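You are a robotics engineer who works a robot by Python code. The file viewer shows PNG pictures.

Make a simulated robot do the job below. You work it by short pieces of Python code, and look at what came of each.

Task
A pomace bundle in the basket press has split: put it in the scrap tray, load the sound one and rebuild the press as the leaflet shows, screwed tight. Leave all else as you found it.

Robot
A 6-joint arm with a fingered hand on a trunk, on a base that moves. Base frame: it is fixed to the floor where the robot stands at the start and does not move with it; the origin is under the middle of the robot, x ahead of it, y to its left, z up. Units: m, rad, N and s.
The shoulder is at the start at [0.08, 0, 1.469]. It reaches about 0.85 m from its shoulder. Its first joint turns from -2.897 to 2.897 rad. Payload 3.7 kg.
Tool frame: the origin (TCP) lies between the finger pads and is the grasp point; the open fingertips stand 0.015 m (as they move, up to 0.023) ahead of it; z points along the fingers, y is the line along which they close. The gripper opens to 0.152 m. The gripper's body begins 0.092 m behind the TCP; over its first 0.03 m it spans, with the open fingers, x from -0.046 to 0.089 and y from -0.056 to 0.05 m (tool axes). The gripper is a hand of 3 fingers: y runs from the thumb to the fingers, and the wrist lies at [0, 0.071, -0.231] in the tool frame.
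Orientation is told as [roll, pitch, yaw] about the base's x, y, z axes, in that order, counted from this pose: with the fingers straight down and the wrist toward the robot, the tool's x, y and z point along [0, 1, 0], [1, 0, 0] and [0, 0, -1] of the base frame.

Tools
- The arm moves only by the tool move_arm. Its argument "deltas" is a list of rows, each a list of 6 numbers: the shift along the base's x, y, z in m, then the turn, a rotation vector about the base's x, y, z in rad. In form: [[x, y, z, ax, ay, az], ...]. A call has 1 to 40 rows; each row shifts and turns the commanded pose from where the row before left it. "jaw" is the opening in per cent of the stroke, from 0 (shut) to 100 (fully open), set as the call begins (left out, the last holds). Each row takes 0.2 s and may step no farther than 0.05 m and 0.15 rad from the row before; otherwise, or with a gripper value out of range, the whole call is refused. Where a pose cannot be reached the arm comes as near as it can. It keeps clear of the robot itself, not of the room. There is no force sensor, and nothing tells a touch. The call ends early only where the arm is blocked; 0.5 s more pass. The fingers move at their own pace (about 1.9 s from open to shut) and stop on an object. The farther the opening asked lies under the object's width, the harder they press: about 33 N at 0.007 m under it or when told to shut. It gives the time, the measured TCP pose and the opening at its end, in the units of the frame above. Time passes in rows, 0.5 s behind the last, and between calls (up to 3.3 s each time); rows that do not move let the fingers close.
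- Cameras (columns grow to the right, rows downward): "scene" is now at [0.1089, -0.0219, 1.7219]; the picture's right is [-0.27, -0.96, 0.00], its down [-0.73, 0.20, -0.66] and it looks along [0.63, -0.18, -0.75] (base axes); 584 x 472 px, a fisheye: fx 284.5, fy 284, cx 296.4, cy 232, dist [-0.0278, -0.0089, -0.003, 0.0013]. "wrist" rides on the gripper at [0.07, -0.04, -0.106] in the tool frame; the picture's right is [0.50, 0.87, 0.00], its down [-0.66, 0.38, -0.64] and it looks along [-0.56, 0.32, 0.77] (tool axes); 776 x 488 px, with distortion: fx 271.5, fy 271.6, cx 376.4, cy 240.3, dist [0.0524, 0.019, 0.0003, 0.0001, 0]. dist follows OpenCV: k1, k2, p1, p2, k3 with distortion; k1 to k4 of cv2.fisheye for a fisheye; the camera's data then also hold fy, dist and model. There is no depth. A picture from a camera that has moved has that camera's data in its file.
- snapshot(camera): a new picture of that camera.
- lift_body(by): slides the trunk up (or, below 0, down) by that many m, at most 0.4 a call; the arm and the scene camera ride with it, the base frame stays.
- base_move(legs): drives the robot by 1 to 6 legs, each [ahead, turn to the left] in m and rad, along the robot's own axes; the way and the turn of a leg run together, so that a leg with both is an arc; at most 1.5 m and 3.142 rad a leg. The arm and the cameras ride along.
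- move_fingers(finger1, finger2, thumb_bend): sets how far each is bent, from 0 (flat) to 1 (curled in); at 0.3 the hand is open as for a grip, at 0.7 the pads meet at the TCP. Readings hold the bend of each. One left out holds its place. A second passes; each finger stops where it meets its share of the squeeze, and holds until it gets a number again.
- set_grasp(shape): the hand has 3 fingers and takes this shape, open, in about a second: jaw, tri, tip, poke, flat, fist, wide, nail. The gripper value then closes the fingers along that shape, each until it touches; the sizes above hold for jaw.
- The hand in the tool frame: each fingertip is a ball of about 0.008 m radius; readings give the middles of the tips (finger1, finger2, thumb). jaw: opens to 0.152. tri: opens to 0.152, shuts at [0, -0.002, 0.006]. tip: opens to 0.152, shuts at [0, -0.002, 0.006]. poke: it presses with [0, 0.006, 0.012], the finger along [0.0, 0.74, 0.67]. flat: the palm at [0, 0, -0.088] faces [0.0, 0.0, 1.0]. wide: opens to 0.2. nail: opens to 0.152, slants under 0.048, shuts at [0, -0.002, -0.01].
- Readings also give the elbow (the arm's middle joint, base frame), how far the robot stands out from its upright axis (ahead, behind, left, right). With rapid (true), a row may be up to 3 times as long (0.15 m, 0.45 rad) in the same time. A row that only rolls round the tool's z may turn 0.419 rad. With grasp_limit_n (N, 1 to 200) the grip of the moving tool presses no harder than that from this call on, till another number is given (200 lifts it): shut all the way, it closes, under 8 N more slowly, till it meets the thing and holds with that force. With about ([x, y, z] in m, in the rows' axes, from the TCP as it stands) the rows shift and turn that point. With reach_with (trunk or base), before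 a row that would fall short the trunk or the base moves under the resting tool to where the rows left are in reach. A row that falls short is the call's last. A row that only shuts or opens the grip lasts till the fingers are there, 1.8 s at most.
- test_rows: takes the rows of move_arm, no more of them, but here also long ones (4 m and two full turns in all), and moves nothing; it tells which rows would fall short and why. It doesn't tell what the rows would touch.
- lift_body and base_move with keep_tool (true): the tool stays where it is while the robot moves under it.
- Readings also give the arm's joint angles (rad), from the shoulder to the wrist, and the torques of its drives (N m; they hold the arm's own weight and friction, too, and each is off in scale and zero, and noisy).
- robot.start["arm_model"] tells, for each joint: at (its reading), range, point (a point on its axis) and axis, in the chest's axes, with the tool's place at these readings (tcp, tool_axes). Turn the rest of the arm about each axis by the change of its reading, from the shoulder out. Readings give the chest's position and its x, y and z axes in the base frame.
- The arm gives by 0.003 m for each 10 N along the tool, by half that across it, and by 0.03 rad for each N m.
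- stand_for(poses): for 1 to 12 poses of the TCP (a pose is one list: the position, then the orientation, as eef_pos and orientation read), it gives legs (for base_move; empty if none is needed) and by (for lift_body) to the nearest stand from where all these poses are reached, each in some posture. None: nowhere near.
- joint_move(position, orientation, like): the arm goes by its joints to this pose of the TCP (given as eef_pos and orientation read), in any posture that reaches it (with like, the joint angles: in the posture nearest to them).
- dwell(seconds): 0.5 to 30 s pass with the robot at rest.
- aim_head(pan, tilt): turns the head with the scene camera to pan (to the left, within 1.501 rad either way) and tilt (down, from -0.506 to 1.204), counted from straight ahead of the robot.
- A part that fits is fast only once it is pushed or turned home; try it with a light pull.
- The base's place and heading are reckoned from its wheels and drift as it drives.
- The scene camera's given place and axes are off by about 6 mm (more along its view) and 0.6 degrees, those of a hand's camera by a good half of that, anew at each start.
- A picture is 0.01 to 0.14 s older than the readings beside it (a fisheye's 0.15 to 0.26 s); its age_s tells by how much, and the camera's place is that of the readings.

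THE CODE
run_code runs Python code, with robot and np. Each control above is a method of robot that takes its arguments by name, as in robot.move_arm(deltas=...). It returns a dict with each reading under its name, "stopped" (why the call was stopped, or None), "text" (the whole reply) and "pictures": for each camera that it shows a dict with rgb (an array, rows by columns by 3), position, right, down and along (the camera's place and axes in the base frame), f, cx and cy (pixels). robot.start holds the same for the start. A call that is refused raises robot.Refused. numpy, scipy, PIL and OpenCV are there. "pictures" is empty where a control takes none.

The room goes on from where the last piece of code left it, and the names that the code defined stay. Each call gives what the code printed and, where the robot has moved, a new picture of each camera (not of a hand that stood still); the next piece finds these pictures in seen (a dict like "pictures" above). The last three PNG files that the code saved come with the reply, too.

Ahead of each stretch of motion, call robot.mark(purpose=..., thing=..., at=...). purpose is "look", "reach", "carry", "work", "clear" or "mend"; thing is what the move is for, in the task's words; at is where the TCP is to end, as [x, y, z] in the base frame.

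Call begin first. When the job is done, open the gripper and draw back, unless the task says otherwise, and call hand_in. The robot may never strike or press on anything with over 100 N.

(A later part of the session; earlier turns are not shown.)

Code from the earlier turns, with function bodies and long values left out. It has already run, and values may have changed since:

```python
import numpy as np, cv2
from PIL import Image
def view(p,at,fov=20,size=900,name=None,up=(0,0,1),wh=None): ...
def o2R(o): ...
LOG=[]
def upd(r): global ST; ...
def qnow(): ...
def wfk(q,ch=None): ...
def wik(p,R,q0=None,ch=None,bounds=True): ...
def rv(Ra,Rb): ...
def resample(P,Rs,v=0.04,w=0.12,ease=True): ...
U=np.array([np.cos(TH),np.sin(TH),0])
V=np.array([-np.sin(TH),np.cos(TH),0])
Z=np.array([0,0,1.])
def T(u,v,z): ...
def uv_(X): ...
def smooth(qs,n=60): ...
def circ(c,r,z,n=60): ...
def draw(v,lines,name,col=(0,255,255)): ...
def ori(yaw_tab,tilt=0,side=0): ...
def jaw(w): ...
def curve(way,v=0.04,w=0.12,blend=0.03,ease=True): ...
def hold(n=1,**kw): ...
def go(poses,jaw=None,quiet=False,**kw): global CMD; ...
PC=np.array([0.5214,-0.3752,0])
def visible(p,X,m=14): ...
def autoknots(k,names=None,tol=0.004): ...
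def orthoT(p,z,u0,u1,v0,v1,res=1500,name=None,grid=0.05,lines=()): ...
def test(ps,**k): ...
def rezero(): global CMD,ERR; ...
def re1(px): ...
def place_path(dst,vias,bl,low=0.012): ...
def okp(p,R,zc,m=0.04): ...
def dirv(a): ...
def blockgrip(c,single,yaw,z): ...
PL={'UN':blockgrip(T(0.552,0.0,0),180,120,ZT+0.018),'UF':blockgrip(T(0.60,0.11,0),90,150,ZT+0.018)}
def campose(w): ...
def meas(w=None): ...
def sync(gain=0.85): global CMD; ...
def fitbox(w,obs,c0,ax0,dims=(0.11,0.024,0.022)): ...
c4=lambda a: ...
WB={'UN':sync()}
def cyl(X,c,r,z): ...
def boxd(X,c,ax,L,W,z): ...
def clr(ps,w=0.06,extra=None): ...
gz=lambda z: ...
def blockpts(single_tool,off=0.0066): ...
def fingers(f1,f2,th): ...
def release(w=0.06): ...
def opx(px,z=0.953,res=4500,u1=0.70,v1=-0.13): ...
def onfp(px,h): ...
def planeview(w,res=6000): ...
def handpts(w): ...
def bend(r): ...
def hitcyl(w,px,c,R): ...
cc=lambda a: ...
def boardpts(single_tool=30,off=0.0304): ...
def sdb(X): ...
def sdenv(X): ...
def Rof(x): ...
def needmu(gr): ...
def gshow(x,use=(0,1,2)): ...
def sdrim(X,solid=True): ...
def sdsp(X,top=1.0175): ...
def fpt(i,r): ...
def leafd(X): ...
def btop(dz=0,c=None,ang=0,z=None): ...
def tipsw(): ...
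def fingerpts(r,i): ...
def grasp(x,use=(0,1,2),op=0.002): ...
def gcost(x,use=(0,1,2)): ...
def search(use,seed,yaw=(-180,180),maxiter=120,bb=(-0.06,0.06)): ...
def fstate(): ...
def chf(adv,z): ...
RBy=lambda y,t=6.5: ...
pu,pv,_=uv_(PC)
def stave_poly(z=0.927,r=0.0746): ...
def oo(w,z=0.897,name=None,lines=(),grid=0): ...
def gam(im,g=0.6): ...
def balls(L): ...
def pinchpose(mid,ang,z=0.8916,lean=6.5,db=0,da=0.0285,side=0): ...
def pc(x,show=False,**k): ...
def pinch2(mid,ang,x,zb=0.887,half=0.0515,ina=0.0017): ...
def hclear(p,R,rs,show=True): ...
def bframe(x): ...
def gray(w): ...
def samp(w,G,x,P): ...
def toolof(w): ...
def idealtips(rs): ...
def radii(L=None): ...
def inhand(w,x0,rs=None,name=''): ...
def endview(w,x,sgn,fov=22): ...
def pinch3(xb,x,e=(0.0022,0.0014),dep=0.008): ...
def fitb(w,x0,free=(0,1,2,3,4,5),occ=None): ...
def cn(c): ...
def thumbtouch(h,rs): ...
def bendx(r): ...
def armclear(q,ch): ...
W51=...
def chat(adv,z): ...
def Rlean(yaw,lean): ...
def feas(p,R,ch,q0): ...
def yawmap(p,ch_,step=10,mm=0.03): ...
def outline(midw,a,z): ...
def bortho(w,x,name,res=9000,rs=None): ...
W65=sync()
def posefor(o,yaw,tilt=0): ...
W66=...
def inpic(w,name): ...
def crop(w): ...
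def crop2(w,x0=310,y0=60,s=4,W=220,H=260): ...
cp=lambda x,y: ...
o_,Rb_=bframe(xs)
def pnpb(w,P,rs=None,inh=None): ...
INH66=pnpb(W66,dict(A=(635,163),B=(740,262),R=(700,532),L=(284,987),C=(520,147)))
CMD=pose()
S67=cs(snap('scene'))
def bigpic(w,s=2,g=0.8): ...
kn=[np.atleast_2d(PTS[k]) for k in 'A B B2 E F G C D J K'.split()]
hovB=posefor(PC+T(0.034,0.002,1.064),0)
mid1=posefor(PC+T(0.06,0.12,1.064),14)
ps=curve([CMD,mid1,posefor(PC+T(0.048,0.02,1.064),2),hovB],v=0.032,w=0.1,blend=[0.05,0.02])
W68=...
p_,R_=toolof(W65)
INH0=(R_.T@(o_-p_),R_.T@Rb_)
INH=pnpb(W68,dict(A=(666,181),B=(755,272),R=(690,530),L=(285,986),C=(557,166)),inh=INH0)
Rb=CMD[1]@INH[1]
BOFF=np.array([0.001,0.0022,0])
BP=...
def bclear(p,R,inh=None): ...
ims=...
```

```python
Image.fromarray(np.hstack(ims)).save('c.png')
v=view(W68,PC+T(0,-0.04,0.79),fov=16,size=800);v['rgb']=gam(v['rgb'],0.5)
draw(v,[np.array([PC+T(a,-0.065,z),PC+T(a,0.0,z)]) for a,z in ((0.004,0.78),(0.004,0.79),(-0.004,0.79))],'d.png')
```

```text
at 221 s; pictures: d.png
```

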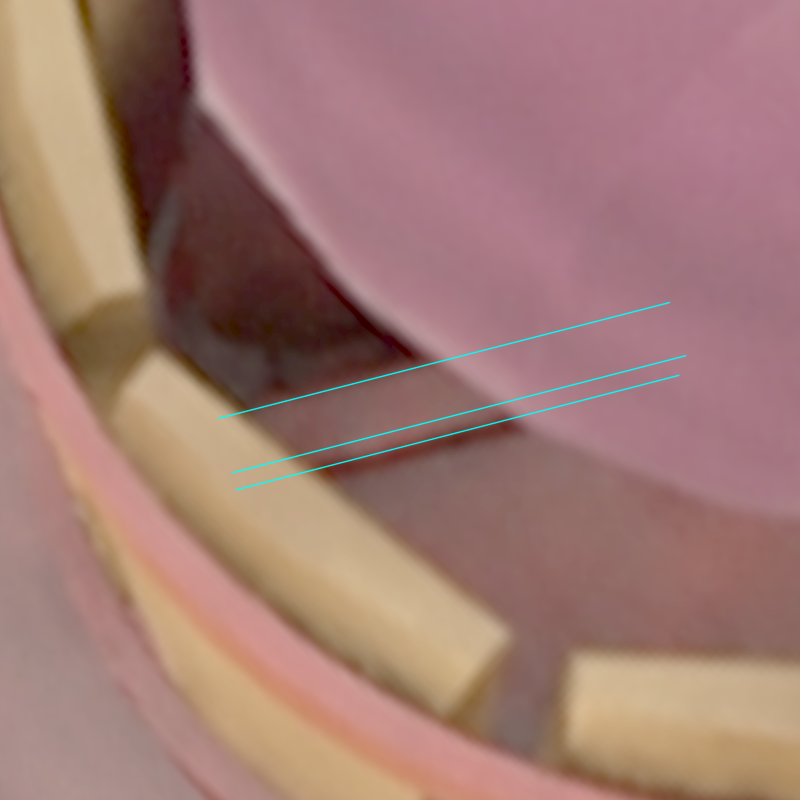

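```python
pm=idealtips(radii())[:2].mean(0)
def byballs(m,lean):
    R=posefor(PC,0,lean+5.5)[1];return m-R@pm,R
for lean in (4,5,6):
    for b in (0.001,0.002,0.003,0.004):
        p,R=byballs(PC+T(0.0245,b,0.888),lean);o=hclear(p,R,[0.0595,0.062,0.056],False);o2=hclear(p,R,[0.0635,0.066,0.056],False);print(lean,b,'f1 %.1f f2 %.1f th %.1f palm %.1f'%(o[0][0],o[1][0],o[2][0],o[3][2]),'open: %.1f %.1f'%(o2[0][0],o2[1][0]))
e1_=posefor(PC+T(0.0275,0.0018,1.052),0,3);e2_=posefor(PC+T(0.0268,0.0018,0.952),0,3.2)
ps=curve([CMD,e1_,e2_],v=0.015,w=0.04,blend=0.006)
for p,R in ps: print(uv_(p-PC).round(4),'%.1f %.1f'%bclear(p,R),[round(x[0]) for x in hclear(p,R,radii(),False)[:3]],round(hclear(p,R,radii(),False)[3][2]))
if test(ps):
    go(ps);fstate();W69=sync()
    Image.fromarray(np.hstack([crop2(W68),crop2(W69)])).save('b.png')
    Image.fromarray(gam(orthoT(W69,0.927,pu-0.1,pu+0.1,pv-0.1,pv+0.1,res=4000,grid=0,lines=[stave_poly(),circ(PC,0.087,0.927)]),0.8)).save('c.png')
```

```text
4 0.001 f1 -0.1 f2 2.2 th 13.9 palm 5.1 open: -1.3 1.3
4 0.002 f1 0.8 f2 1.4 th 13.8 palm 5.1 open: -0.3 0.5
4 0.003 f1 1.6 f2 0.6 th 13.8 palm 5.1 open: 0.7 -0.4
4 0.004 f1 2.4 f2 -0.2 th 13.8 palm 5.2 open: 1.5 -1.2
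5 0.001 f1 -0.4 f2 1.9 th 13.7 palm 7.0 open: -1.3 0.9
5 0.002 f1 0.4 f2 1.1 th 13.7 palm 7.0 open: -0.5 0.1
5 0.003 f1 1.2 f2 0.2 th 13.7 palm 7.1 open: 0.3 -0.8
5 0.004 f1 2.0 f2 -0.6 th 13.6 palm 7.1 open: 1.1 -1.6
6 0.001 f1 -0.8 f2 1.5 th 13.6 palm 9.0 open: -1.7 0.5
6 0.002 f1 -0.0 f2 0.7 th 13.5 palm 9.0 open: -0.9 -0.3
6 0.003 f1 0.8 f2 -0.1 th 13.5 palm 9.1 open: -0.1 -1.1
6 0.004 f1 1.6 f2 -1.0 th 13.5 palm 9.1 open: 0.7 -2.0
[0.0609 0.0007 1.0562] 17.4 5.9 [115, 114, 116] 131
[ 0.0582 -0.0004  1.0425] 10.4 4.8 [101, 101, 102] 116
[ 0.0581 -0.0004  1.0283] 10.1 4.6 [87, 87, 88] 102
[ 0.058  -0.0004  1.014 ] 6.6 4.5 [73, 73, 74] 88
[ 0.0579 -0.0004  0.9998] 6.7 4.3 [59, 59, 60] 74
[ 0.0578 -0.0004  0.9855] 5.9 4.2 [45, 45, 45] 59
[ 0.0577 -0.0004  0.9713] 5.6 4.1 [31, 31, 32] 45
[ 0.0576 -0.0004  0.957 ] 5.6 3.9 [18, 18, 18] 32
[ 0.0575 -0.0004  0.9499] 5.7 3.8 [13, 13, 11] 25
9 rows; every row is in reach | q end [ 0.1   0.5   0.    1.42  0.3  -1.25  2.71] ikerr 0.0000 margin 0.199
t 223.2 uv [ 0.6555 -0.2336  0.9502] err mm [-0.9 -0.3  0.3] mrad [ 4. -3.  1.] w 0.0461 q [0.103, 0.499, 0.0, 1.426, 0.305, -1.25, 2.714] chest 1.403 tq [-0.2, 16.2, 0.53, 5.28, 0.48, 0.83, -0.01]
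t 223.2 r [0.0581 0.0621 0.0059] z [0.0075 0.006  0.0036] [0.44, 0.42, 0.69] tq [-0.2, 16.2, 0.53, 5.28, 0.48, 0.83, -0.01]
[[0.0267, -0.0494, 0.9413], [0.0282, 0.0542, 0.9426]]
at 223 s; pictures: scene, wrist, b.png, c.png
```

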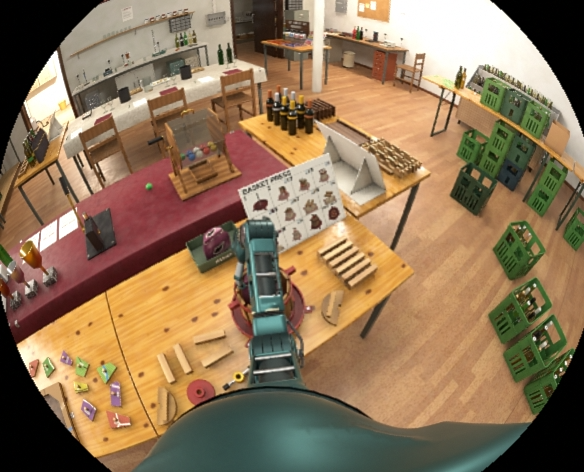

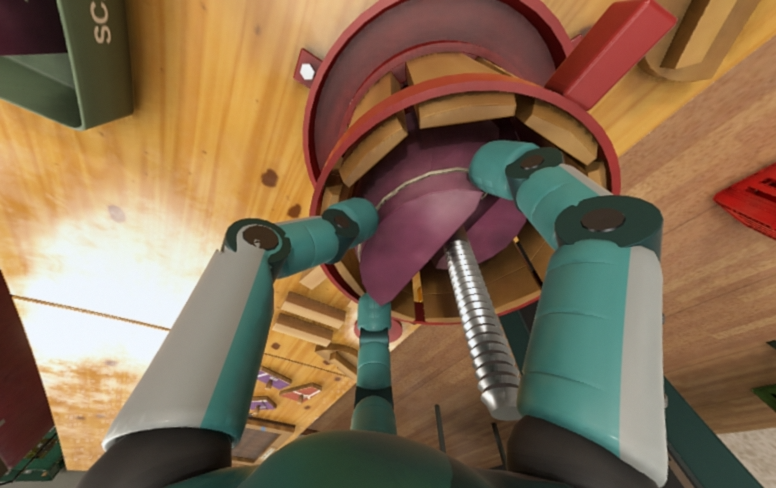

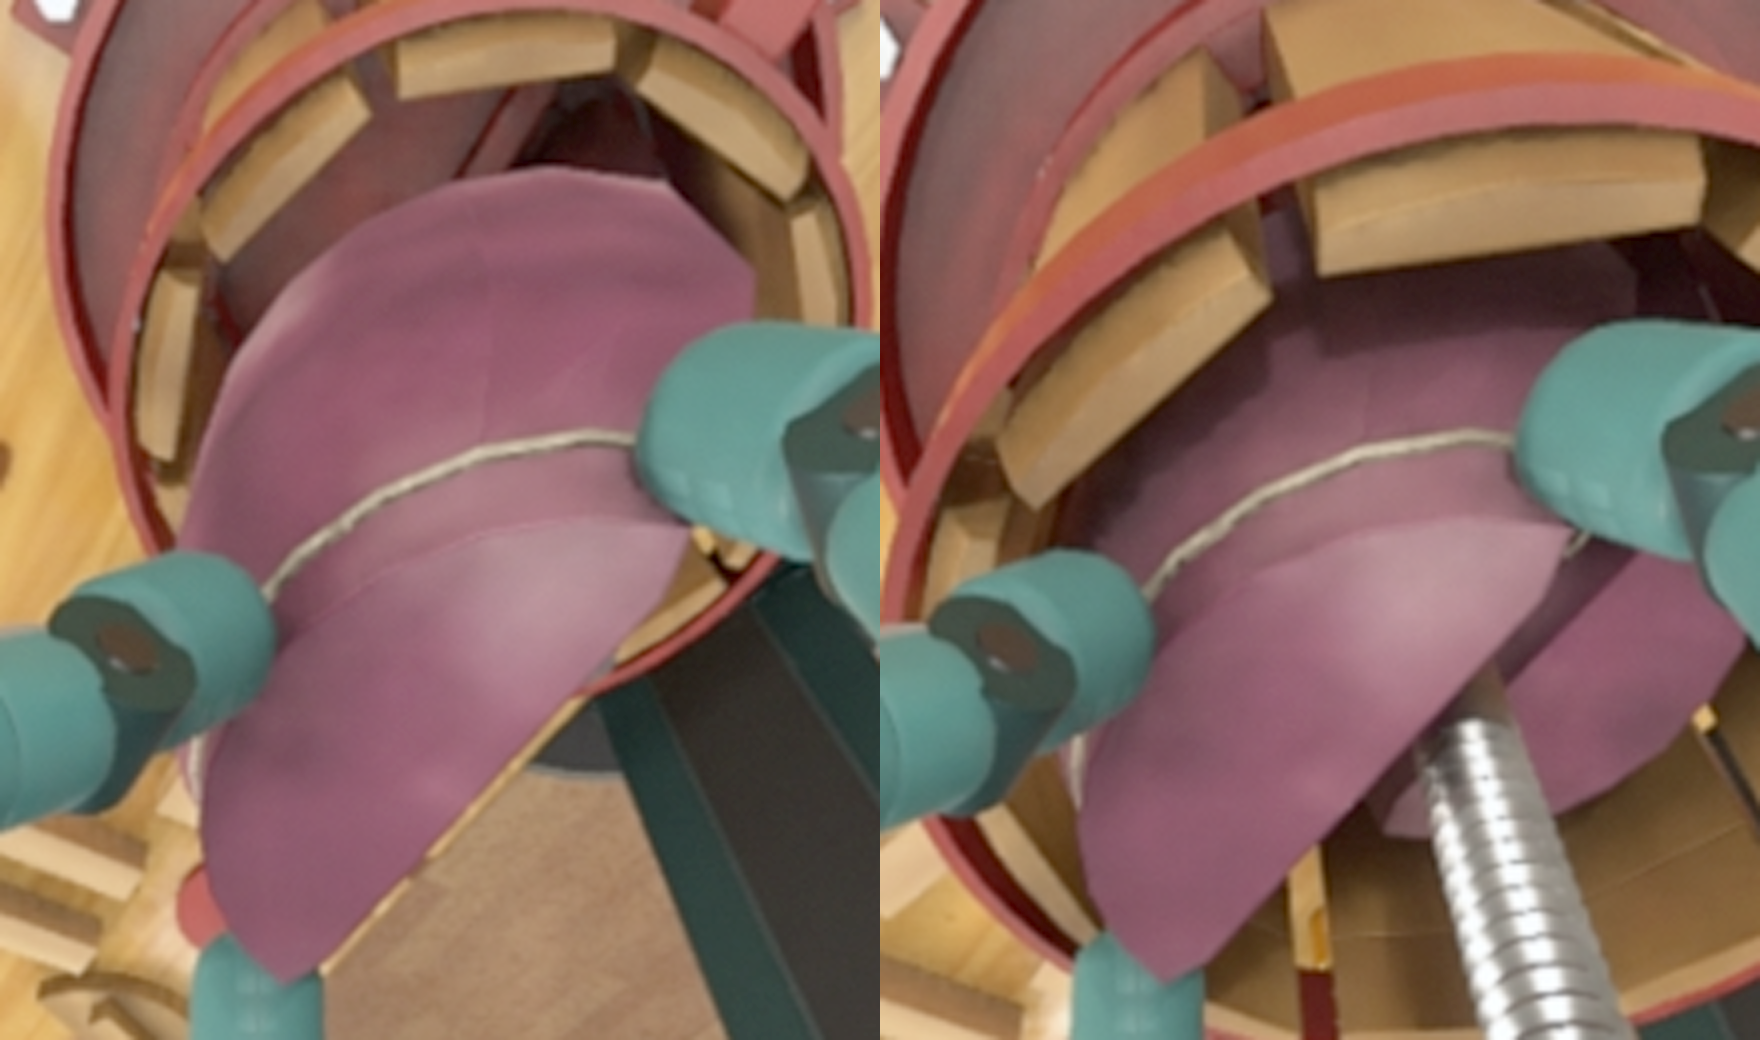

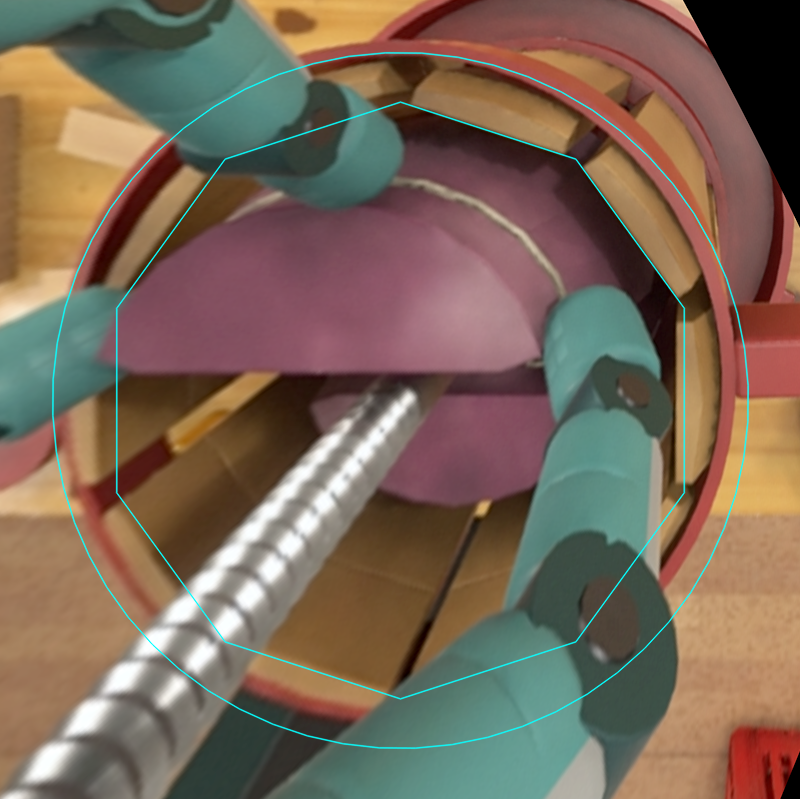

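```python
m0=CMD[0]+CMD[1]@pm;print(uv_(m0-PC).round(4))
ps=[byballs(PC+T(a,0.0024,z),l) for a,z,l in ((0.0275,0.939,-1),(0.0272,0.933,1),(0.0265,0.925,3),(0.0255,0.916,4),(0.0248,0.907,4.2),(0.0245,0.899,4.2),(0.0245,0.893,4.2),(0.0245,0.8895,4.2),(0.0245,0.8875,4.2))]
for p,R in ps: 
    o=hclear(p,R,[0.0595,0.062,0.056],False);print(uv_(p-PC).round(4),'f1 %.1f f2 %.1f th %.1f palm %.1f'%(o[0][0],o[1][0],o[2][0],o[3][2]))
if test(ps):
    upd(robot.move_fingers(thumb_bend=bend(0.056)));fstate();rs=radii()
    if rs[2]>0.05 and rs[0]+rs[1]>0.11:
        go(ps);fstate()
    W70=sync();print(uv_(CMD[0]-PC).round(4))
    Image.fromarray(np.hstack([crop2(W69),crop2(W70)])).save('b.png')
```

```text
[0.0276 0.002  0.9428]
[ 0.0574 -0.0001  0.9457] f1 10.1 f2 10.0 th 20.3 palm 22.3
[ 0.0573 -0.0001  0.9387] f1 7.0 f2 6.9 th 17.1 palm 18.7
[ 0.0568 -0.0001  0.9296] f1 5.5 f2 5.5 th 15.9 palm 14.3
[ 0.0559 -0.0001  0.9201] f1 4.3 f2 4.2 th 14.8 palm 9.5
[ 0.0552 -0.0001  0.911 ] f1 2.8 f2 2.8 th 14.1 palm 6.1
[ 0.0549 -0.0001  0.903 ] f1 2.0 f2 1.9 th 13.8 palm 5.5
[ 0.0549 -0.0001  0.897 ] f1 1.5 f2 1.5 th 13.8 palm 5.5
[ 0.0549 -0.0001  0.8935] f1 1.0 f2 1.0 th 13.8 palm 5.5
[ 0.0549 -0.0001  0.8915] f1 1.0 f2 1.0 th 13.8 palm 5.5
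9 rows; every row is in reach | q end [ 0.08  0.55  0.    1.13  0.26 -1.11  2.68] ikerr 0.0000 margin 0.284
t 224.3 r [0.0581 0.0621 0.0541] z [0.0075 0.006  0.0063] [0.44, 0.42, 0.46] tq [-0.11, 16.58, 0.49, 4.95, 0.47, 0.79, 0.01]
[[0.0264, -0.0495, 0.9414], [0.0279, 0.0541, 0.9432]]
t 226.4 uv [ 0.6527 -0.2326  0.8927] err mm [-0.8  0.4  1.2] mrad [ 4. -4.  1.] w 0.0814 q [0.08, 0.55, 0.0, 1.143, 0.264, -1.122, 2.686] chest 1.403 tq [-0.59, 15.97, 0.59, 4.52, 0.32, 0.39, 0.06]
t 226.4 r [0.0581 0.0621 0.0541] z [0.0075 0.006  0.0063] [0.44, 0.42, 0.46] tq [-0.59, 15.97, 0.59, 4.52, 0.32, 0.39, 0.06]
[[0.0232, -0.0491, 0.8864], [0.0249, 0.0545, 0.8876]]
[ 0.0541 -0.0002  0.8923]
at 226 s; pictures: scene, wrist, b.png
```

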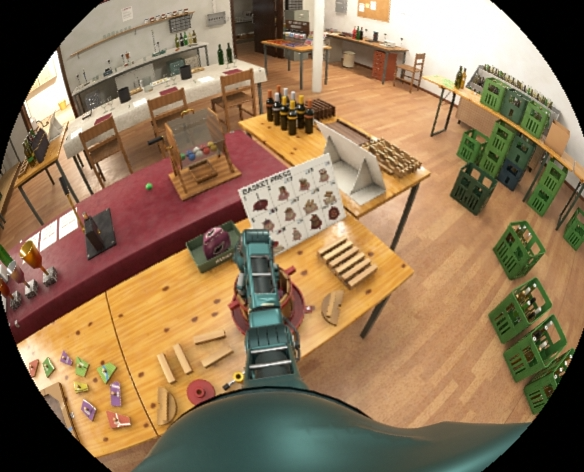

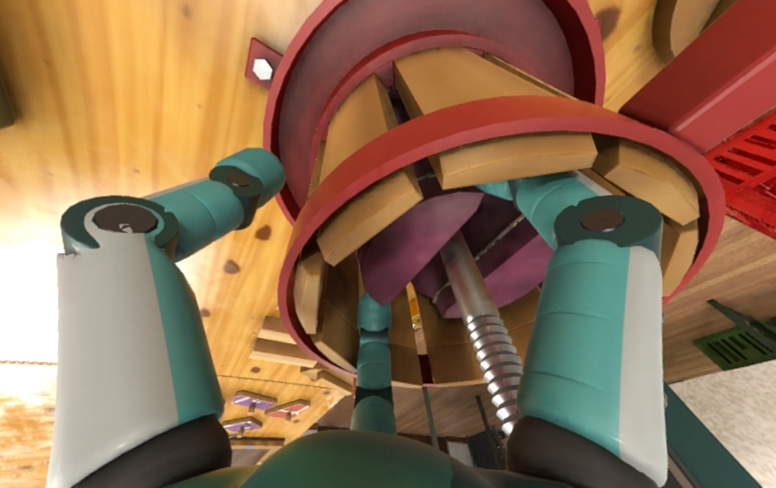

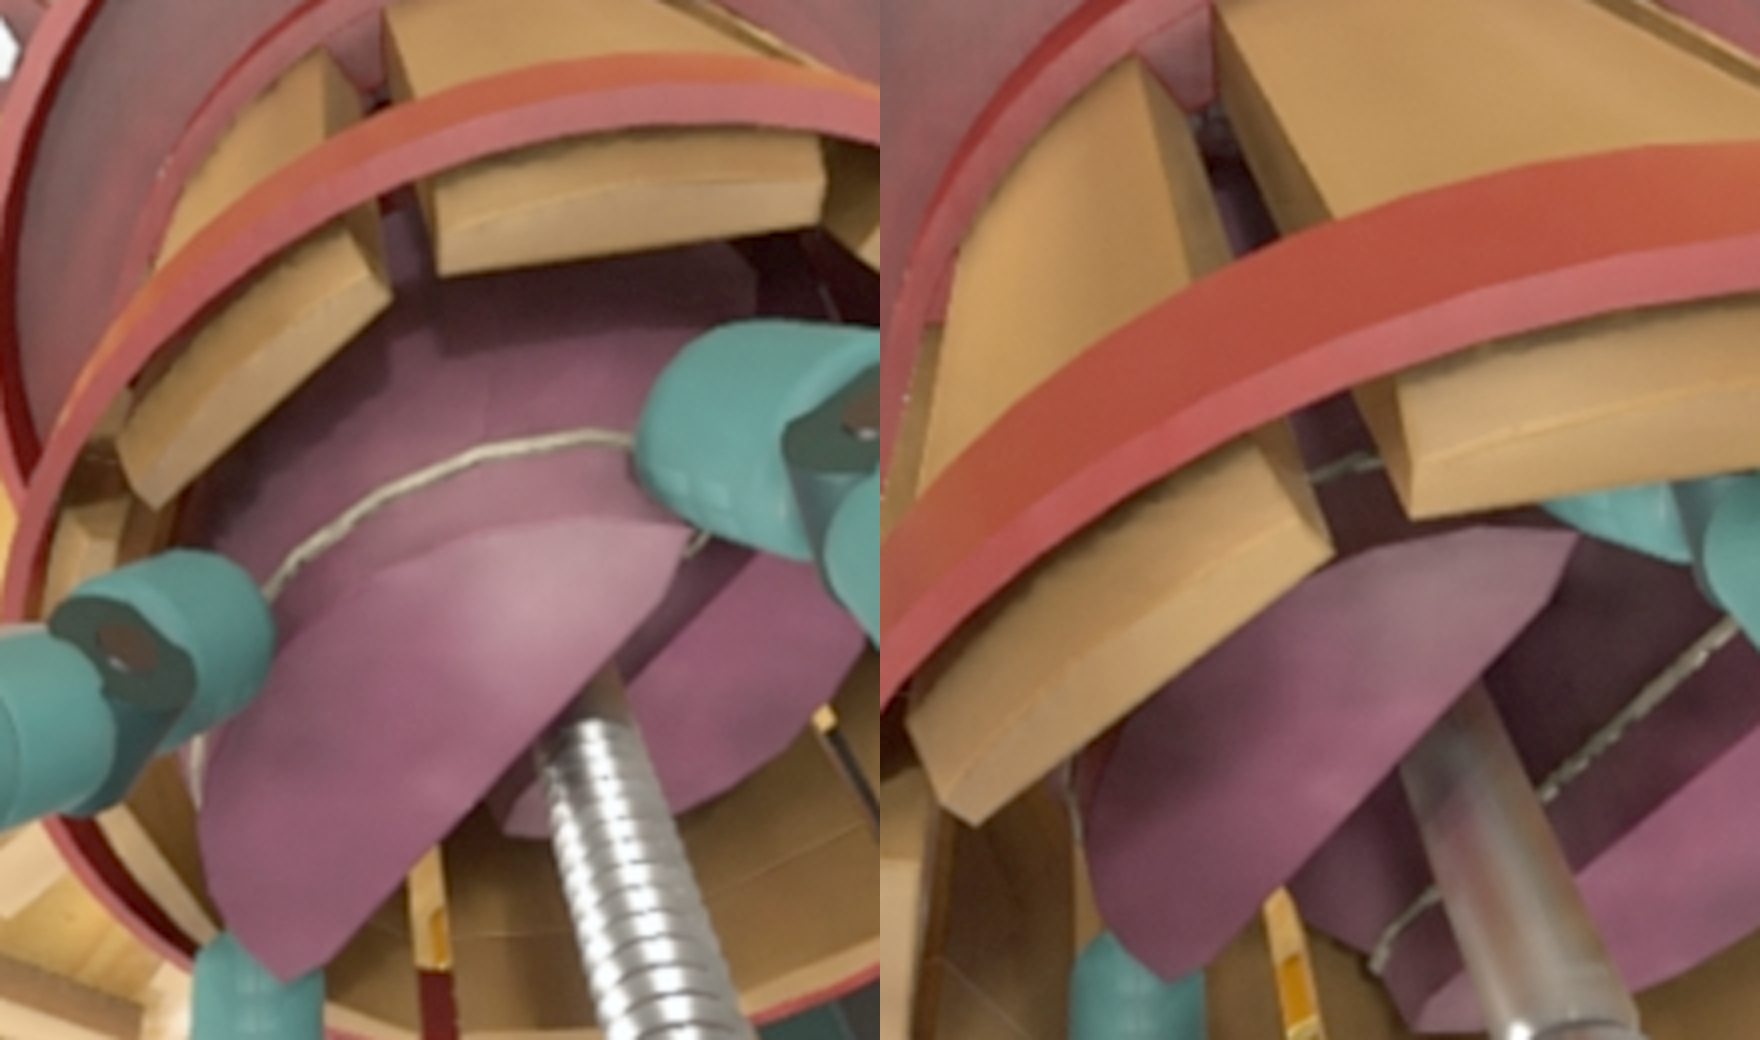

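```python
robot.mark(purpose='clear',thing='sound pomace bundle',at=(CMD[0]+0.1*Z).round(4).tolist())
upd(robot.move_fingers(finger1=bend(0.0638),finger2=bend(0.0668)));fstate()
W71=sync()
Image.fromarray(gam(oo(W71,0.8962,grid=0.01,lines=[btop(z=0.8962)]))).save('a.png')
for r in LOG:
    if r['time_s']<141 and 'eef_pos' in r:
        R=o2R(r['orientation']);print(r['time_s'],uv_(r['eef_pos']).round(3),'yaw %.0f'%(np.degrees(np.arctan2(R[:,1]@V,R[:,1]@U))),'ch %.3f'%r['chest position'][2],'w',r['grip_width'])
```

```text
t 227.6 r [0.0621 0.0647 0.0541] z [0.007  0.0051 0.0063] [0.42, 0.4, 0.45] tq [-0.79, 13.76, 0.61, 3.79, 0.46, 0.45, 0.12]
[[0.0211, -0.053, 0.8876], [0.0226, 0.0565, 0.8896]]
3.1 [ 0.438 -0.023  1.065] yaw 85 ch 1.469 w 0.1516
5.3 [ 0.437 -0.269  1.066] yaw 50 ch 1.469 w 0.1516
8.5 [ 0.644 -0.502  0.99 ] yaw 63 ch 1.469 w 0.1516
11.6 [ 0.517 -0.204  1.077] yaw 120 ch 1.469 w 0.1516
13.9 [ 0.548 -0.213  1.014] yaw 120 ch 1.469 w 0.1516
16.7 [ 0.567 -0.106  1.014] yaw 120 ch 1.468 w 0.1516
19.5 [ 0.548 -0.215  1.014] yaw 120 ch 1.469 w 0.1516
27.1 [ 0.549 -0.215  1.022] yaw 120 ch 1.469 w 0.1515
30.6 [ 0.502 -0.174  1.028] yaw 120 ch 1.469 w 0.1512
31.5 [ 0.507 -0.171  1.07 ] yaw 120 ch 1.469 w 0.1522
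33.6 [ 0.596 -0.233  1.073] yaw 71 ch 1.469 w 0.05
35.0 [ 0.599 -0.234  1.026] yaw 64 ch 1.469 w 0.062
36.9 [ 0.599 -0.233  1.026] yaw 64 ch 1.469 w 0.0301
39.8 [ 0.598 -0.231  1.028] yaw 143 ch 1.469 w 0.0303
40.7 [ 0.599 -0.231  1.033] yaw 143 ch 1.469 w 0.0303
44.4 [ 0.447 -0.023  0.755] yaw 130 ch 1.469 w 0.0304
46.1 [ 0.448 -0.024  0.756] yaw 130 ch 1.467 w 0.0706
49.4 [ 0.597 -0.231  1.049] yaw 120 ch 1.467 w 0.0605
50.5 [ 0.599 -0.233  0.998] yaw 120 ch 1.469 w 0.0488
52.6 [ 0.599 -0.233  0.998] yaw 120 ch 1.469 w 0.0315
54.2 [ 0.599 -0.236  1.053] yaw 120 ch 1.468 w 0.0315
58.8 [0.468 0.115 0.765] yaw 135 ch 1.468 w 0.0309
60.0 [0.468 0.115 0.765] yaw 135 ch 1.468 w 0.0506
63.8 [ 0.575 -0.235  1.1  ] yaw 120 ch 1.468 w 0.0608
65.2 [ 0.576 -0.236  1.035] yaw 120 ch 1.403 w 0.0608
66.3 [ 0.576 -0.233  0.971] yaw 120 ch 1.403 w 0.0608
67.6 [ 0.576 -0.233  0.971] yaw 120 ch 1.403 w 0.0342
70.7 [0.556 0.003 0.779] yaw 120 ch 1.403 w 0.0335
71.5 [0.558 0.001 0.761] yaw 120 ch 1.403 w 0.0335
72.8 [0.556 0.002 0.758] yaw 120 ch 1.404 w 0.0599
76.6 [ 0.624 -0.234  1.018] yaw 76 ch 1.404 w 0.0595
77.9 [ 0.622 -0.232  0.971] yaw 60 ch 1.404 w 0.0595
79.1 [ 0.622 -0.232  0.971] yaw 60 ch 1.404 w 0.0258
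84.0 [0.6   0.104 0.76 ] yaw 150 ch 1.402 w 0.0209
84.6 [0.6   0.104 0.759] yaw 150 ch 1.403 w 0.0325
88.8 [ 0.599 -0.255  1.006] yaw 90 ch 1.403 w 0.0601
90.1 [ 0.599 -0.257  0.946] yaw 90 ch 1.403 w 0.0601
91.3 [ 0.599 -0.257  0.946] yaw 90 ch 1.403 w 0.0279
95.4 [ 0.617 -0.004  0.761] yaw 165 ch 1.403 w 0.0273
96.2 [ 0.617 -0.006  0.76 ] yaw 165 ch 1.403 w 0.0349
96.8 [ 0.618 -0.006  0.76 ] yaw 165 ch 1.403 w 0.0615
100.1 [ 0.598 -0.208  0.999] yaw 146 ch 1.403 w 0.0613
101.3 [ 0.598 -0.207  0.949] yaw 148 ch 1.403 w 0.0613
102.6 [ 0.599 -0.207  0.95 ] yaw 148 ch 1.403 w 0.028
106.5 [0.594 0.176 0.763] yaw 150 ch 1.404 w 0.0286
107.4 [0.595 0.175 0.759] yaw 150 ch 1.403 w 0.0435
107.7 [0.595 0.175 0.759] yaw 150 ch 1.403 w 0.0595
109.1 [0.579 0.175 0.894] yaw 150 ch 1.403 w 0.0599
112.4 [ 0.568 -0.235  0.974] yaw 120 ch 1.403 w 0.0484
113.6 [ 0.569 -0.231  0.93 ] yaw 120 ch 1.403 w 0.0484
114.8 [ 0.569 -0.231  0.93 ] yaw 120 ch 1.403 w 0.0184
116.5 [ 0.545 -0.233  0.986] yaw 120 ch 1.403 w 0.018
120.9 [0.476 0.251 0.777] yaw -180 ch 1.403 w 0.0174
121.8 [0.475 0.251 0.774] yaw -180 ch 1.403 w 0.0254
122.3 [0.475 0.251 0.774] yaw -180 ch 1.403 w 0.0501
126.4 [ 0.595 -0.233  1.055] yaw 100 ch 1.403 w 0.0495
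128.4 [ 0.629 -0.232  0.967] yaw 60 ch 1.403 w 0.0495
129.5 [ 0.63  -0.232  0.933] yaw 60 ch 1.404 w 0.0495
130.7 [ 0.63  -0.232  0.933] yaw 60 ch 1.403 w 0.0192
131.6 [ 0.63  -0.232  0.93 ] yaw 60 ch 1.403 w 0.0117
133.2 [ 0.65  -0.232  0.992] yaw 63 ch 1.403 w 0.0119
137.6 [ 0.485 -0.426  0.776] yaw 100 ch 1.404 w 0.0115
138.4 [ 0.485 -0.426  0.776] yaw 100 ch 1.403 w 0.0232
138.9 [ 0.485 -0.426  0.776] yaw 100 ch 1.403 w 0.0514
140.0 [ 0.486 -0.424  0.844] yaw 100 ch 1.403 w 0.0514
at 228 s; pictures: scene, wrist, a.png
```

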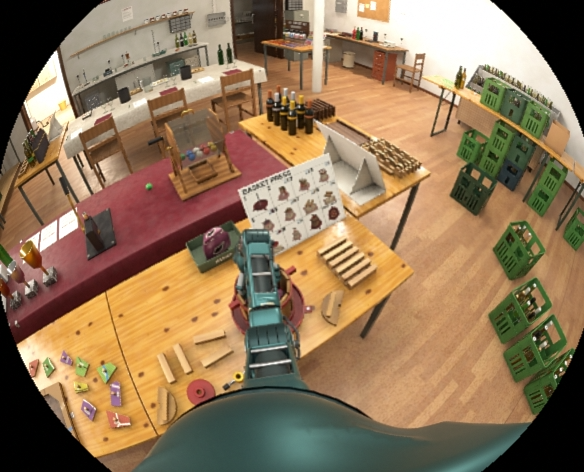

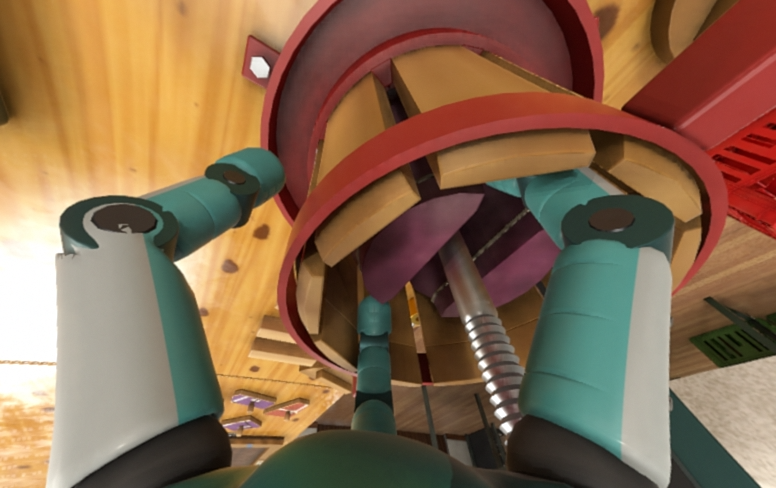

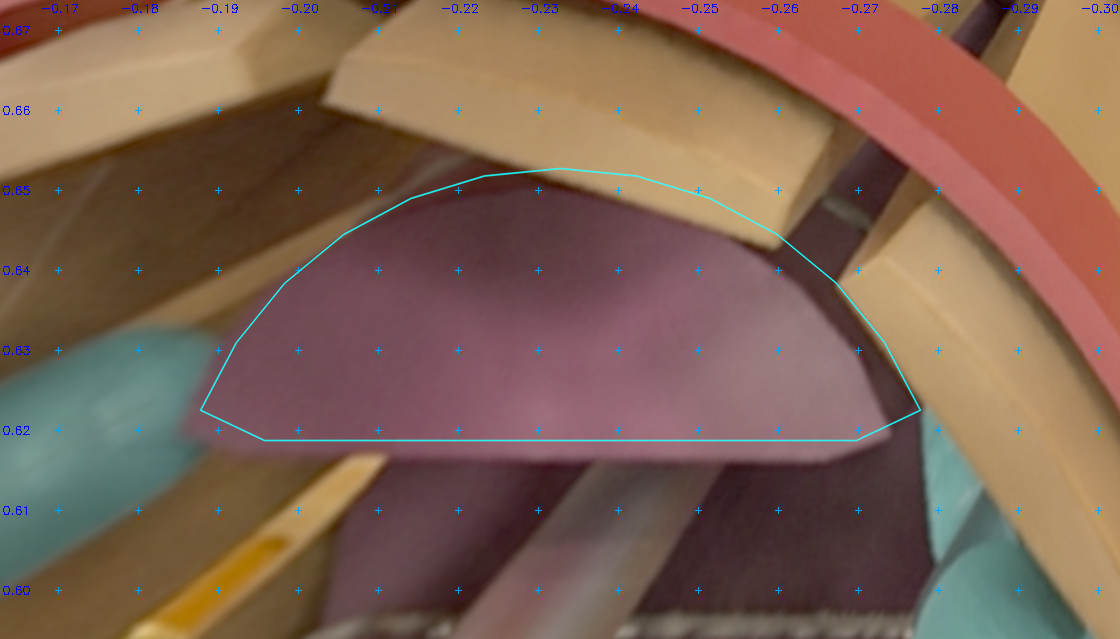

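```python
p0,R0_=CMD
up=(p0+T(0.012,0.002,0.105),R0_)
ps=curve([CMD,(p0+T(0.0005,0,0.045),R0_),up],v=0.025,w=0.05,blend=0.02)
ps=[(p0+0.005*Z,R0_)]+ps
go(ps);W72=sync()
Image.fromarray(gam(orthoT(W72,0.8962,pu-0.09,pu+0.09,pv-0.09,pv+0.09,res=5000,grid=0.02,lines=[btop(z=0.8962),btop(z=0.8962,ang=180)]),0.7)).save('a.png')
Image.fromarray(gam(orthoT(W72,0.927,pu-0.1,pu+0.1,pv-0.1,pv+0.1,res=4000,grid=0,lines=[stave_poly(),circ(PC,0.087,0.927)]),0.8)).save('c.png')
print(PL.keys(),WB.keys(),{k:(uv_(v[0]).round(4).tolist()) for k,v in PL.items()})
```

```text
t 229.8 uv [ 0.6643 -0.231   0.9981] err mm [ 0.2 -0.1  0.8] mrad [-3.  2. -2.] w 0.0908 q [0.065, 0.644, 0.0, 1.372, 0.23, -1.435, 2.782] chest 1.404 tq [-0.17, 15.73, 0.44, 3.44, 0.2, 0.52, 0.0]
dict_keys(['UN', 'UF', 'LR', 'LL', 'BN', 'BF']) dict_keys(['UN', 'UF', 'LR', 'LL', 'BN0', 'BN', 'BF0', 'BF']) {'UN': [0.5566, 0.0015, 0.7575], 'UF': [0.6, 0.1034, 0.7595], 'LR': [0.6186, -0.0063, 0.7568], 'LL': [0.595, 0.1754, 0.7595], 'BN': [0.475, 0.25, 0.7735], 'BF': [0.485, -0.425, 0.7775]}
at 230 s; pictures: scene, wrist, a.png, c.png
```

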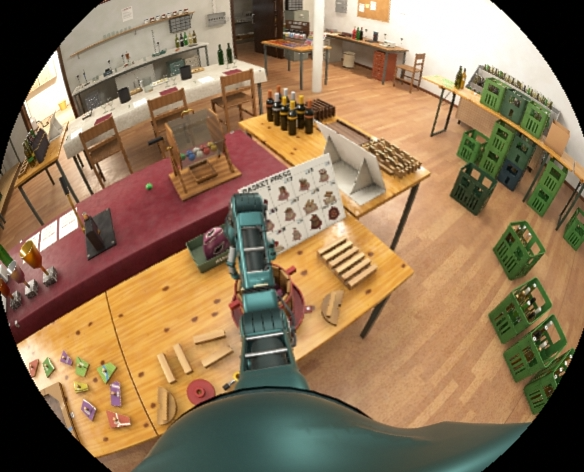

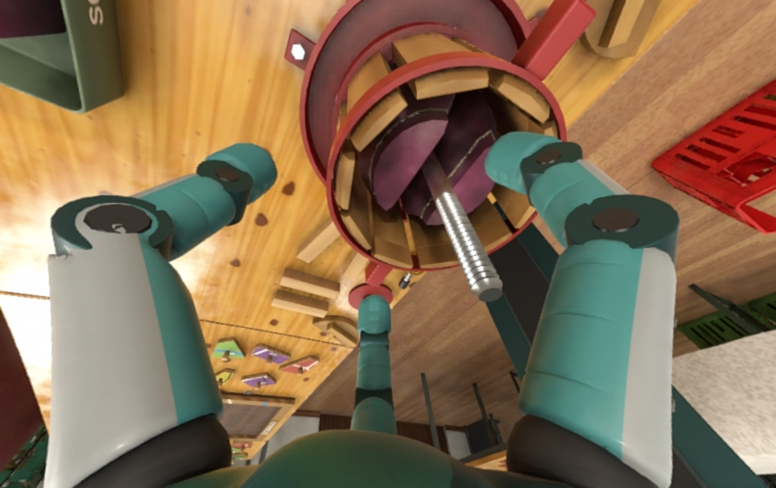

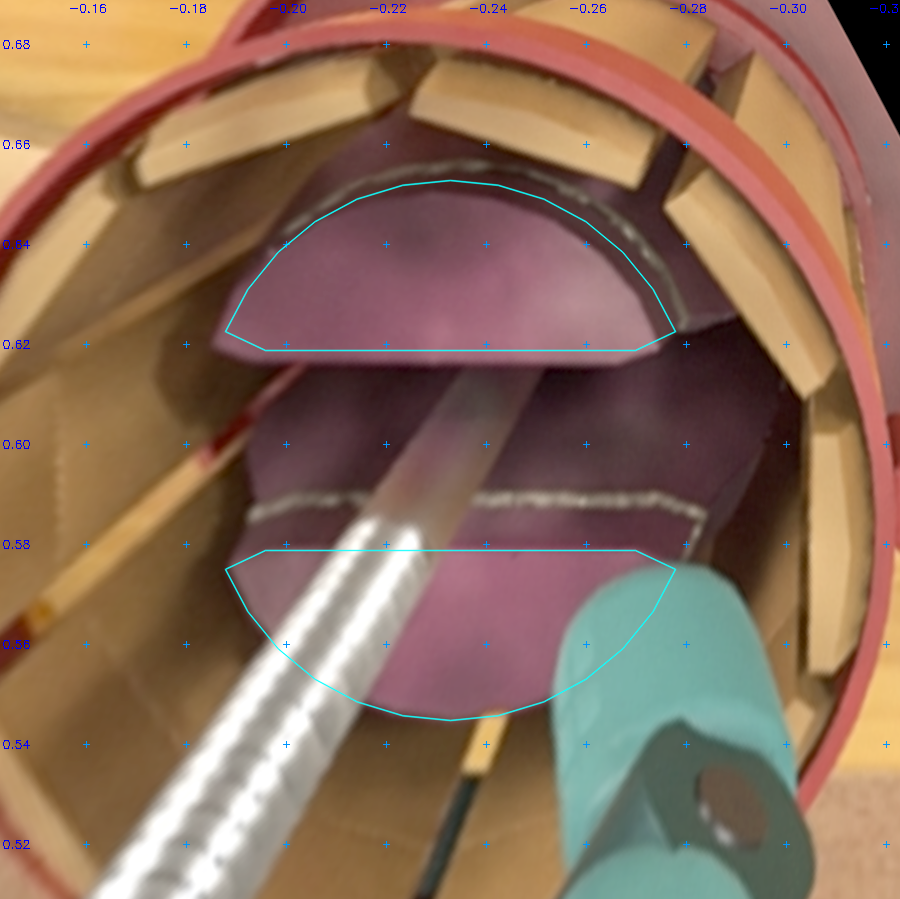

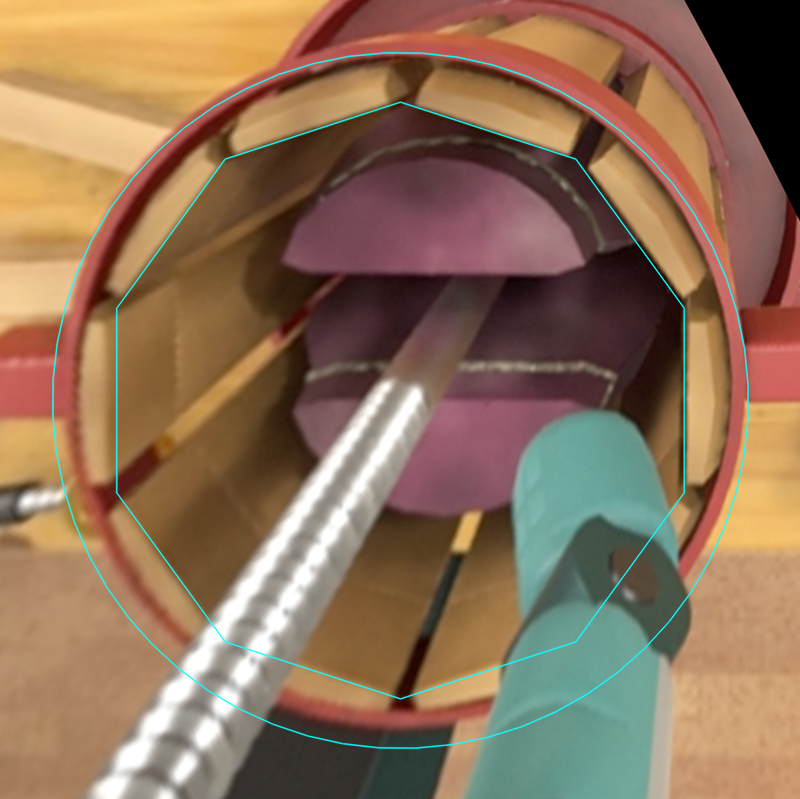

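```python
hBN=(PL['BN'][0]+0.045*Z,ori(180))
qc_,e=wik(*hBN,np.array([-1.0,0.4,0,1.3,-0.4,-1.2,-2.3]));qc2,_=wik(hBN[0]+0.06*Z,hBN[1],qc_);print(qc_.round(2),e,qc2.round(2))
qa=wik(*CMD)[0];qa2,_=wik(CMD[0]+T(0.012,0.03,0.055),CMD[1],qa);print(qa.round(2),qa2.round(2))
def envclear(p,R,w=0.1):
    H=handpts(w);X=p+H[:,:3]@R.T
    d=dict(sp=cyl(X,PC,0.007,1.0175),bk=cyl(X,PC,0.125,0.927),tab=X[:,2]-0.78,tray=boxd(X,T(0.945,-0.2,0),V,0.23,0.15,0.87),leaf=boxd(X,T(0.85,-0.54,0),V,0.44,0.17,1.02))
    return {k:round(float((v-H[:,3]).min()),3) for k,v in d.items()}
qm1=np.array([-0.27,0.62,0,1.58,0.12,-1.50,1.6]);qm2=np.array([-0.6,0.52,0,1.62,-0.05,-1.42,0.0]);qm3=np.array([-0.92,0.38,0,1.58,-0.3,-1.42,-1.45])
Q=smooth([qa,qa2,qm1,qm2,qm3,qc2,qc_],120)
P_,R_=zip(*[wfk(q)[:2] for q in Q]);ps=resample(list(P_),list(R_),v=0.04,w=0.145)
ps[-1]=hBN
q=qnow()
for p,R in ps[::2]:
    q,e=wik(p,R,q);print(uv_(p).round(3),'tilt %.0f'%np.degrees(np.arccos(-R[2,2])),q.round(2),envclear(p,R))
test(ps)
```

```text
[-1.23  0.21  0.    1.39 -0.57 -1.17 -2.15] 1.992358323596086e-13 [-1.23  0.21  0.    1.61 -0.53 -1.36 -2.28]
[ 0.07  0.64  0.    1.37  0.23 -1.43  2.78] [ 0.    0.71  0.    1.47  0.19 -1.58  2.87]
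[ 0.669 -0.223  1.014] tilt 4 [ 0.05  0.66  0.    1.4   0.22 -1.48  2.82] {'sp': 0.041, 'bk': 0.069, 'tab': 0.216, 'tray': 0.189, 'leaf': 0.091}
[ 0.683 -0.184  1.08 ] tilt 5 [-0.05  0.74  0.    1.52  0.17 -1.65  2.83] {'sp': 0.071, 'bk': 0.137, 'tab': 0.282, 'tray': 0.231, 'leaf': 0.142}
[ 0.694 -0.173  1.095] tilt 13 [-0.12  0.74  0.    1.57  0.14 -1.67  2.61] {'sp': 0.105, 'bk': 0.145, 'tab': 0.292, 'tray': 0.238, 'leaf': 0.14}
[ 0.709 -0.172  1.094] tilt 22 [-0.17  0.71  0.    1.58  0.14 -1.64  2.35] {'sp': 0.105, 'bk': 0.139, 'tab': 0.286, 'tray': 0.23, 'leaf': 0.132}
[ 0.728 -0.17   1.092] tilt 32 [-0.2   0.68  0.    1.58  0.13 -1.59  2.09] {'sp': 0.102, 'bk': 0.133, 'tab': 0.28, 'tray': 0.219, 'leaf': 0.133}
[ 0.75  -0.162  1.091] tilt 41 [-0.24  0.65  0.    1.58  0.13 -1.54  1.82] {'sp': 0.112, 'bk': 0.131, 'tab': 0.278, 'tray': 0.209, 'leaf': 0.148}
[ 0.771 -0.147  1.094] tilt 50 [-0.28  0.62  0.    1.58  0.12 -1.49  1.56] {'sp': 0.129, 'bk': 0.136, 'tab': 0.278, 'tray': 0.201, 'leaf': 0.154}
[ 0.79  -0.122  1.101] tilt 59 [-0.32  0.59  0.    1.58  0.11 -1.46  1.3 ] {'sp': 0.155, 'bk': 0.153, 'tab': 0.278, 'tray': 0.198, 'leaf': 0.164}
[ 0.807 -0.088  1.112] tilt 67 [-0.37  0.57  0.    1.59  0.09 -1.43  1.05] {'sp': 0.185, 'bk': 0.18, 'tab': 0.282, 'tray': 0.202, 'leaf': 0.192}
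[ 0.818 -0.046  1.123] tilt 73 [-0.42  0.55  0.    1.6   0.06 -1.42  0.8 ] {'sp': 0.22, 'bk': 0.212, 'tab': 0.287, 'tray': 0.214, 'leaf': 0.232}
[0.823 0.002 1.133] tilt 78 [-0.47  0.54  0.    1.62  0.03 -1.41  0.56] {'sp': 0.258, 'bk': 0.229, 'tab': 0.289, 'tray': 0.234, 'leaf': 0.281}
[0.821 0.053 1.139] tilt 81 [-0.53  0.53  0.    1.62 -0.   -1.42  0.31] {'sp': 0.278, 'bk': 0.243, 'tab': 0.289, 'tray': 0.257, 'leaf': 0.333}
[0.812 0.103 1.135] tilt 82 [-0.58  0.52  0.    1.62 -0.04 -1.42  0.07] {'sp': 0.296, 'bk': 0.253, 'tab': 0.284, 'tray': 0.278, 'leaf': 0.38}
[0.798 0.148 1.121] tilt 80 [-0.63  0.51  0.    1.61 -0.08 -1.42 -0.17] {'sp': 0.31, 'bk': 0.259, 'tab': 0.271, 'tray': 0.292, 'leaf': 0.401}
[0.777 0.187 1.096] tilt 75 [-0.68  0.5   0.    1.58 -0.11 -1.41 -0.42] {'sp': 0.321, 'bk': 0.261, 'tab': 0.253, 'tray': 0.302, 'leaf': 0.417}
[0.75  0.22  1.066] tilt 69 [-0.72  0.48  0.    1.56 -0.15 -1.41 -0.66] {'sp': 0.331, 'bk': 0.263, 'tab': 0.23, 'tray': 0.313, 'leaf': 0.433}
[0.716 0.246 1.034] tilt 61 [-0.77  0.46  0.    1.55 -0.19 -1.41 -0.89] {'sp': 0.342, 'bk': 0.267, 'tab': 0.204, 'tray': 0.325, 'leaf': 0.45}
[0.677 0.266 1.004] tilt 53 [-0.83  0.43  0.    1.55 -0.24 -1.41 -1.12] {'sp': 0.355, 'bk': 0.258, 'tab': 0.18, 'tray': 0.341, 'leaf': 0.469}
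[0.635 0.278 0.977] tilt 44 [-0.89  0.4   0.    1.57 -0.28 -1.42 -1.35] {'sp': 0.361, 'bk': 0.253, 'tab': 0.16, 'tray': 0.361, 'leaf': 0.49}
[0.593 0.282 0.954] tilt 35 [-0.96  0.36  0.    1.6  -0.33 -1.43 -1.58] {'sp': 0.361, 'bk': 0.253, 'tab': 0.144, 'tray': 0.384, 'leaf': 0.498}
[0.552 0.279 0.935] tilt 26 [-1.03  0.32  0.    1.63 -0.38 -1.44 -1.8 ] {'sp': 0.365, 'bk': 0.257, 'tab': 0.128, 'tray': 0.407, 'leaf': 0.504}
[0.516 0.27  0.919] tilt 16 [-1.11  0.28  0.    1.66 -0.43 -1.44 -2.01] {'sp': 0.372, 'bk': 0.265, 'tab': 0.115, 'tray': 0.42, 'leaf': 0.514}
[0.486 0.257 0.899] tilt 5 [-1.19  0.23  0.    1.66 -0.49 -1.42 -2.21] {'sp': 0.384, 'bk': 0.276, 'tab': 0.101, 'tray': 0.433, 'leaf': 0.528}
[0.474 0.249 0.838] tilt 1 [-1.24  0.2   0.    1.47 -0.56 -1.23 -2.22] {'sp': 0.394, 'bk': 0.278, 'tab': 0.043, 'tray': 0.43, 'leaf': 0.539}
48 rows; every row is in reach | q end [-1.23  0.21  0.    1.39 -0.57 -1.17 -2.15] ikerr 0.0000 margin 0.134
at 230 s; pictures: scene, wrist
```

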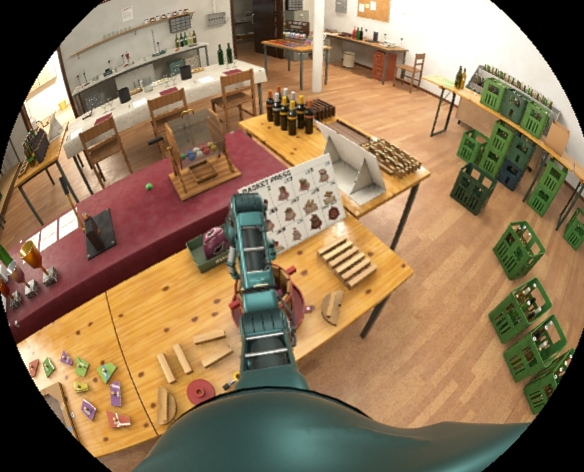

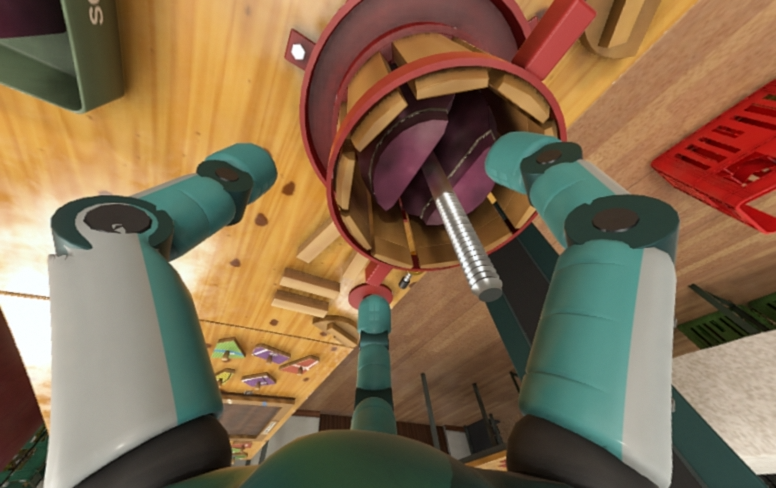

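```python
ps=resample(list(P_),list(R_),v=0.042,w=0.185);ps[-1]=hBN
ps=ps[:-1]+[((ps[-2][0]+2*hBN[0])/3,hBN[1]),hBN] if len(ps)<40 else ps
print(len(ps))
if len(ps)<=40 and test(ps):
    robot.mark(purpose='reach',thing='half board',at=PL['BN'][0].round(4).tolist())
    go(ps,jaw=jaw(0.05),rapid=True);W73=sync();fstate()
    c=uv_(PL['BN'][0])
    ims=[gam(orthoT(w,0.773,c[0]-0.08,c[0]+0.08,c[1]-0.08,c[1]+0.08,res=5000,grid=0.02),0.8) for w in (W73,WB['BN'])]
    Image.fromarray(np.hstack(ims)).save('a.png')
```

```text
40
40 rows; every row is in reach | q end [-1.23  0.21  0.    1.39 -0.57 -1.17 -2.15] ikerr 0.0000 margin 0.133
t 238.3 uv [0.4748 0.2514 0.8182] err mm [ 0.1  1.4 -0.3] mrad [-3. -1. -2.] w 0.0502 q [-1.236, 0.213, 0.0, 1.384, -0.571, -1.173, -2.149] chest 1.403 tq [-0.23, 9.23, 0.47, 3.73, -0.75, 0.39, 0.05]
t 238.3 r [0.0339 0.0335 0.0332] z [0.0057 0.0053 0.006 ] [0.57, 0.57, 0.57] tq [-0.23, 9.23, 0.47, 3.73, -0.75, 0.39, 0.05]
[[-0.1408, 0.4545, 0.8123], [-0.1402, 0.5128, 0.8126]]
at 238 s; pictures: scene, wrist, a.png
```

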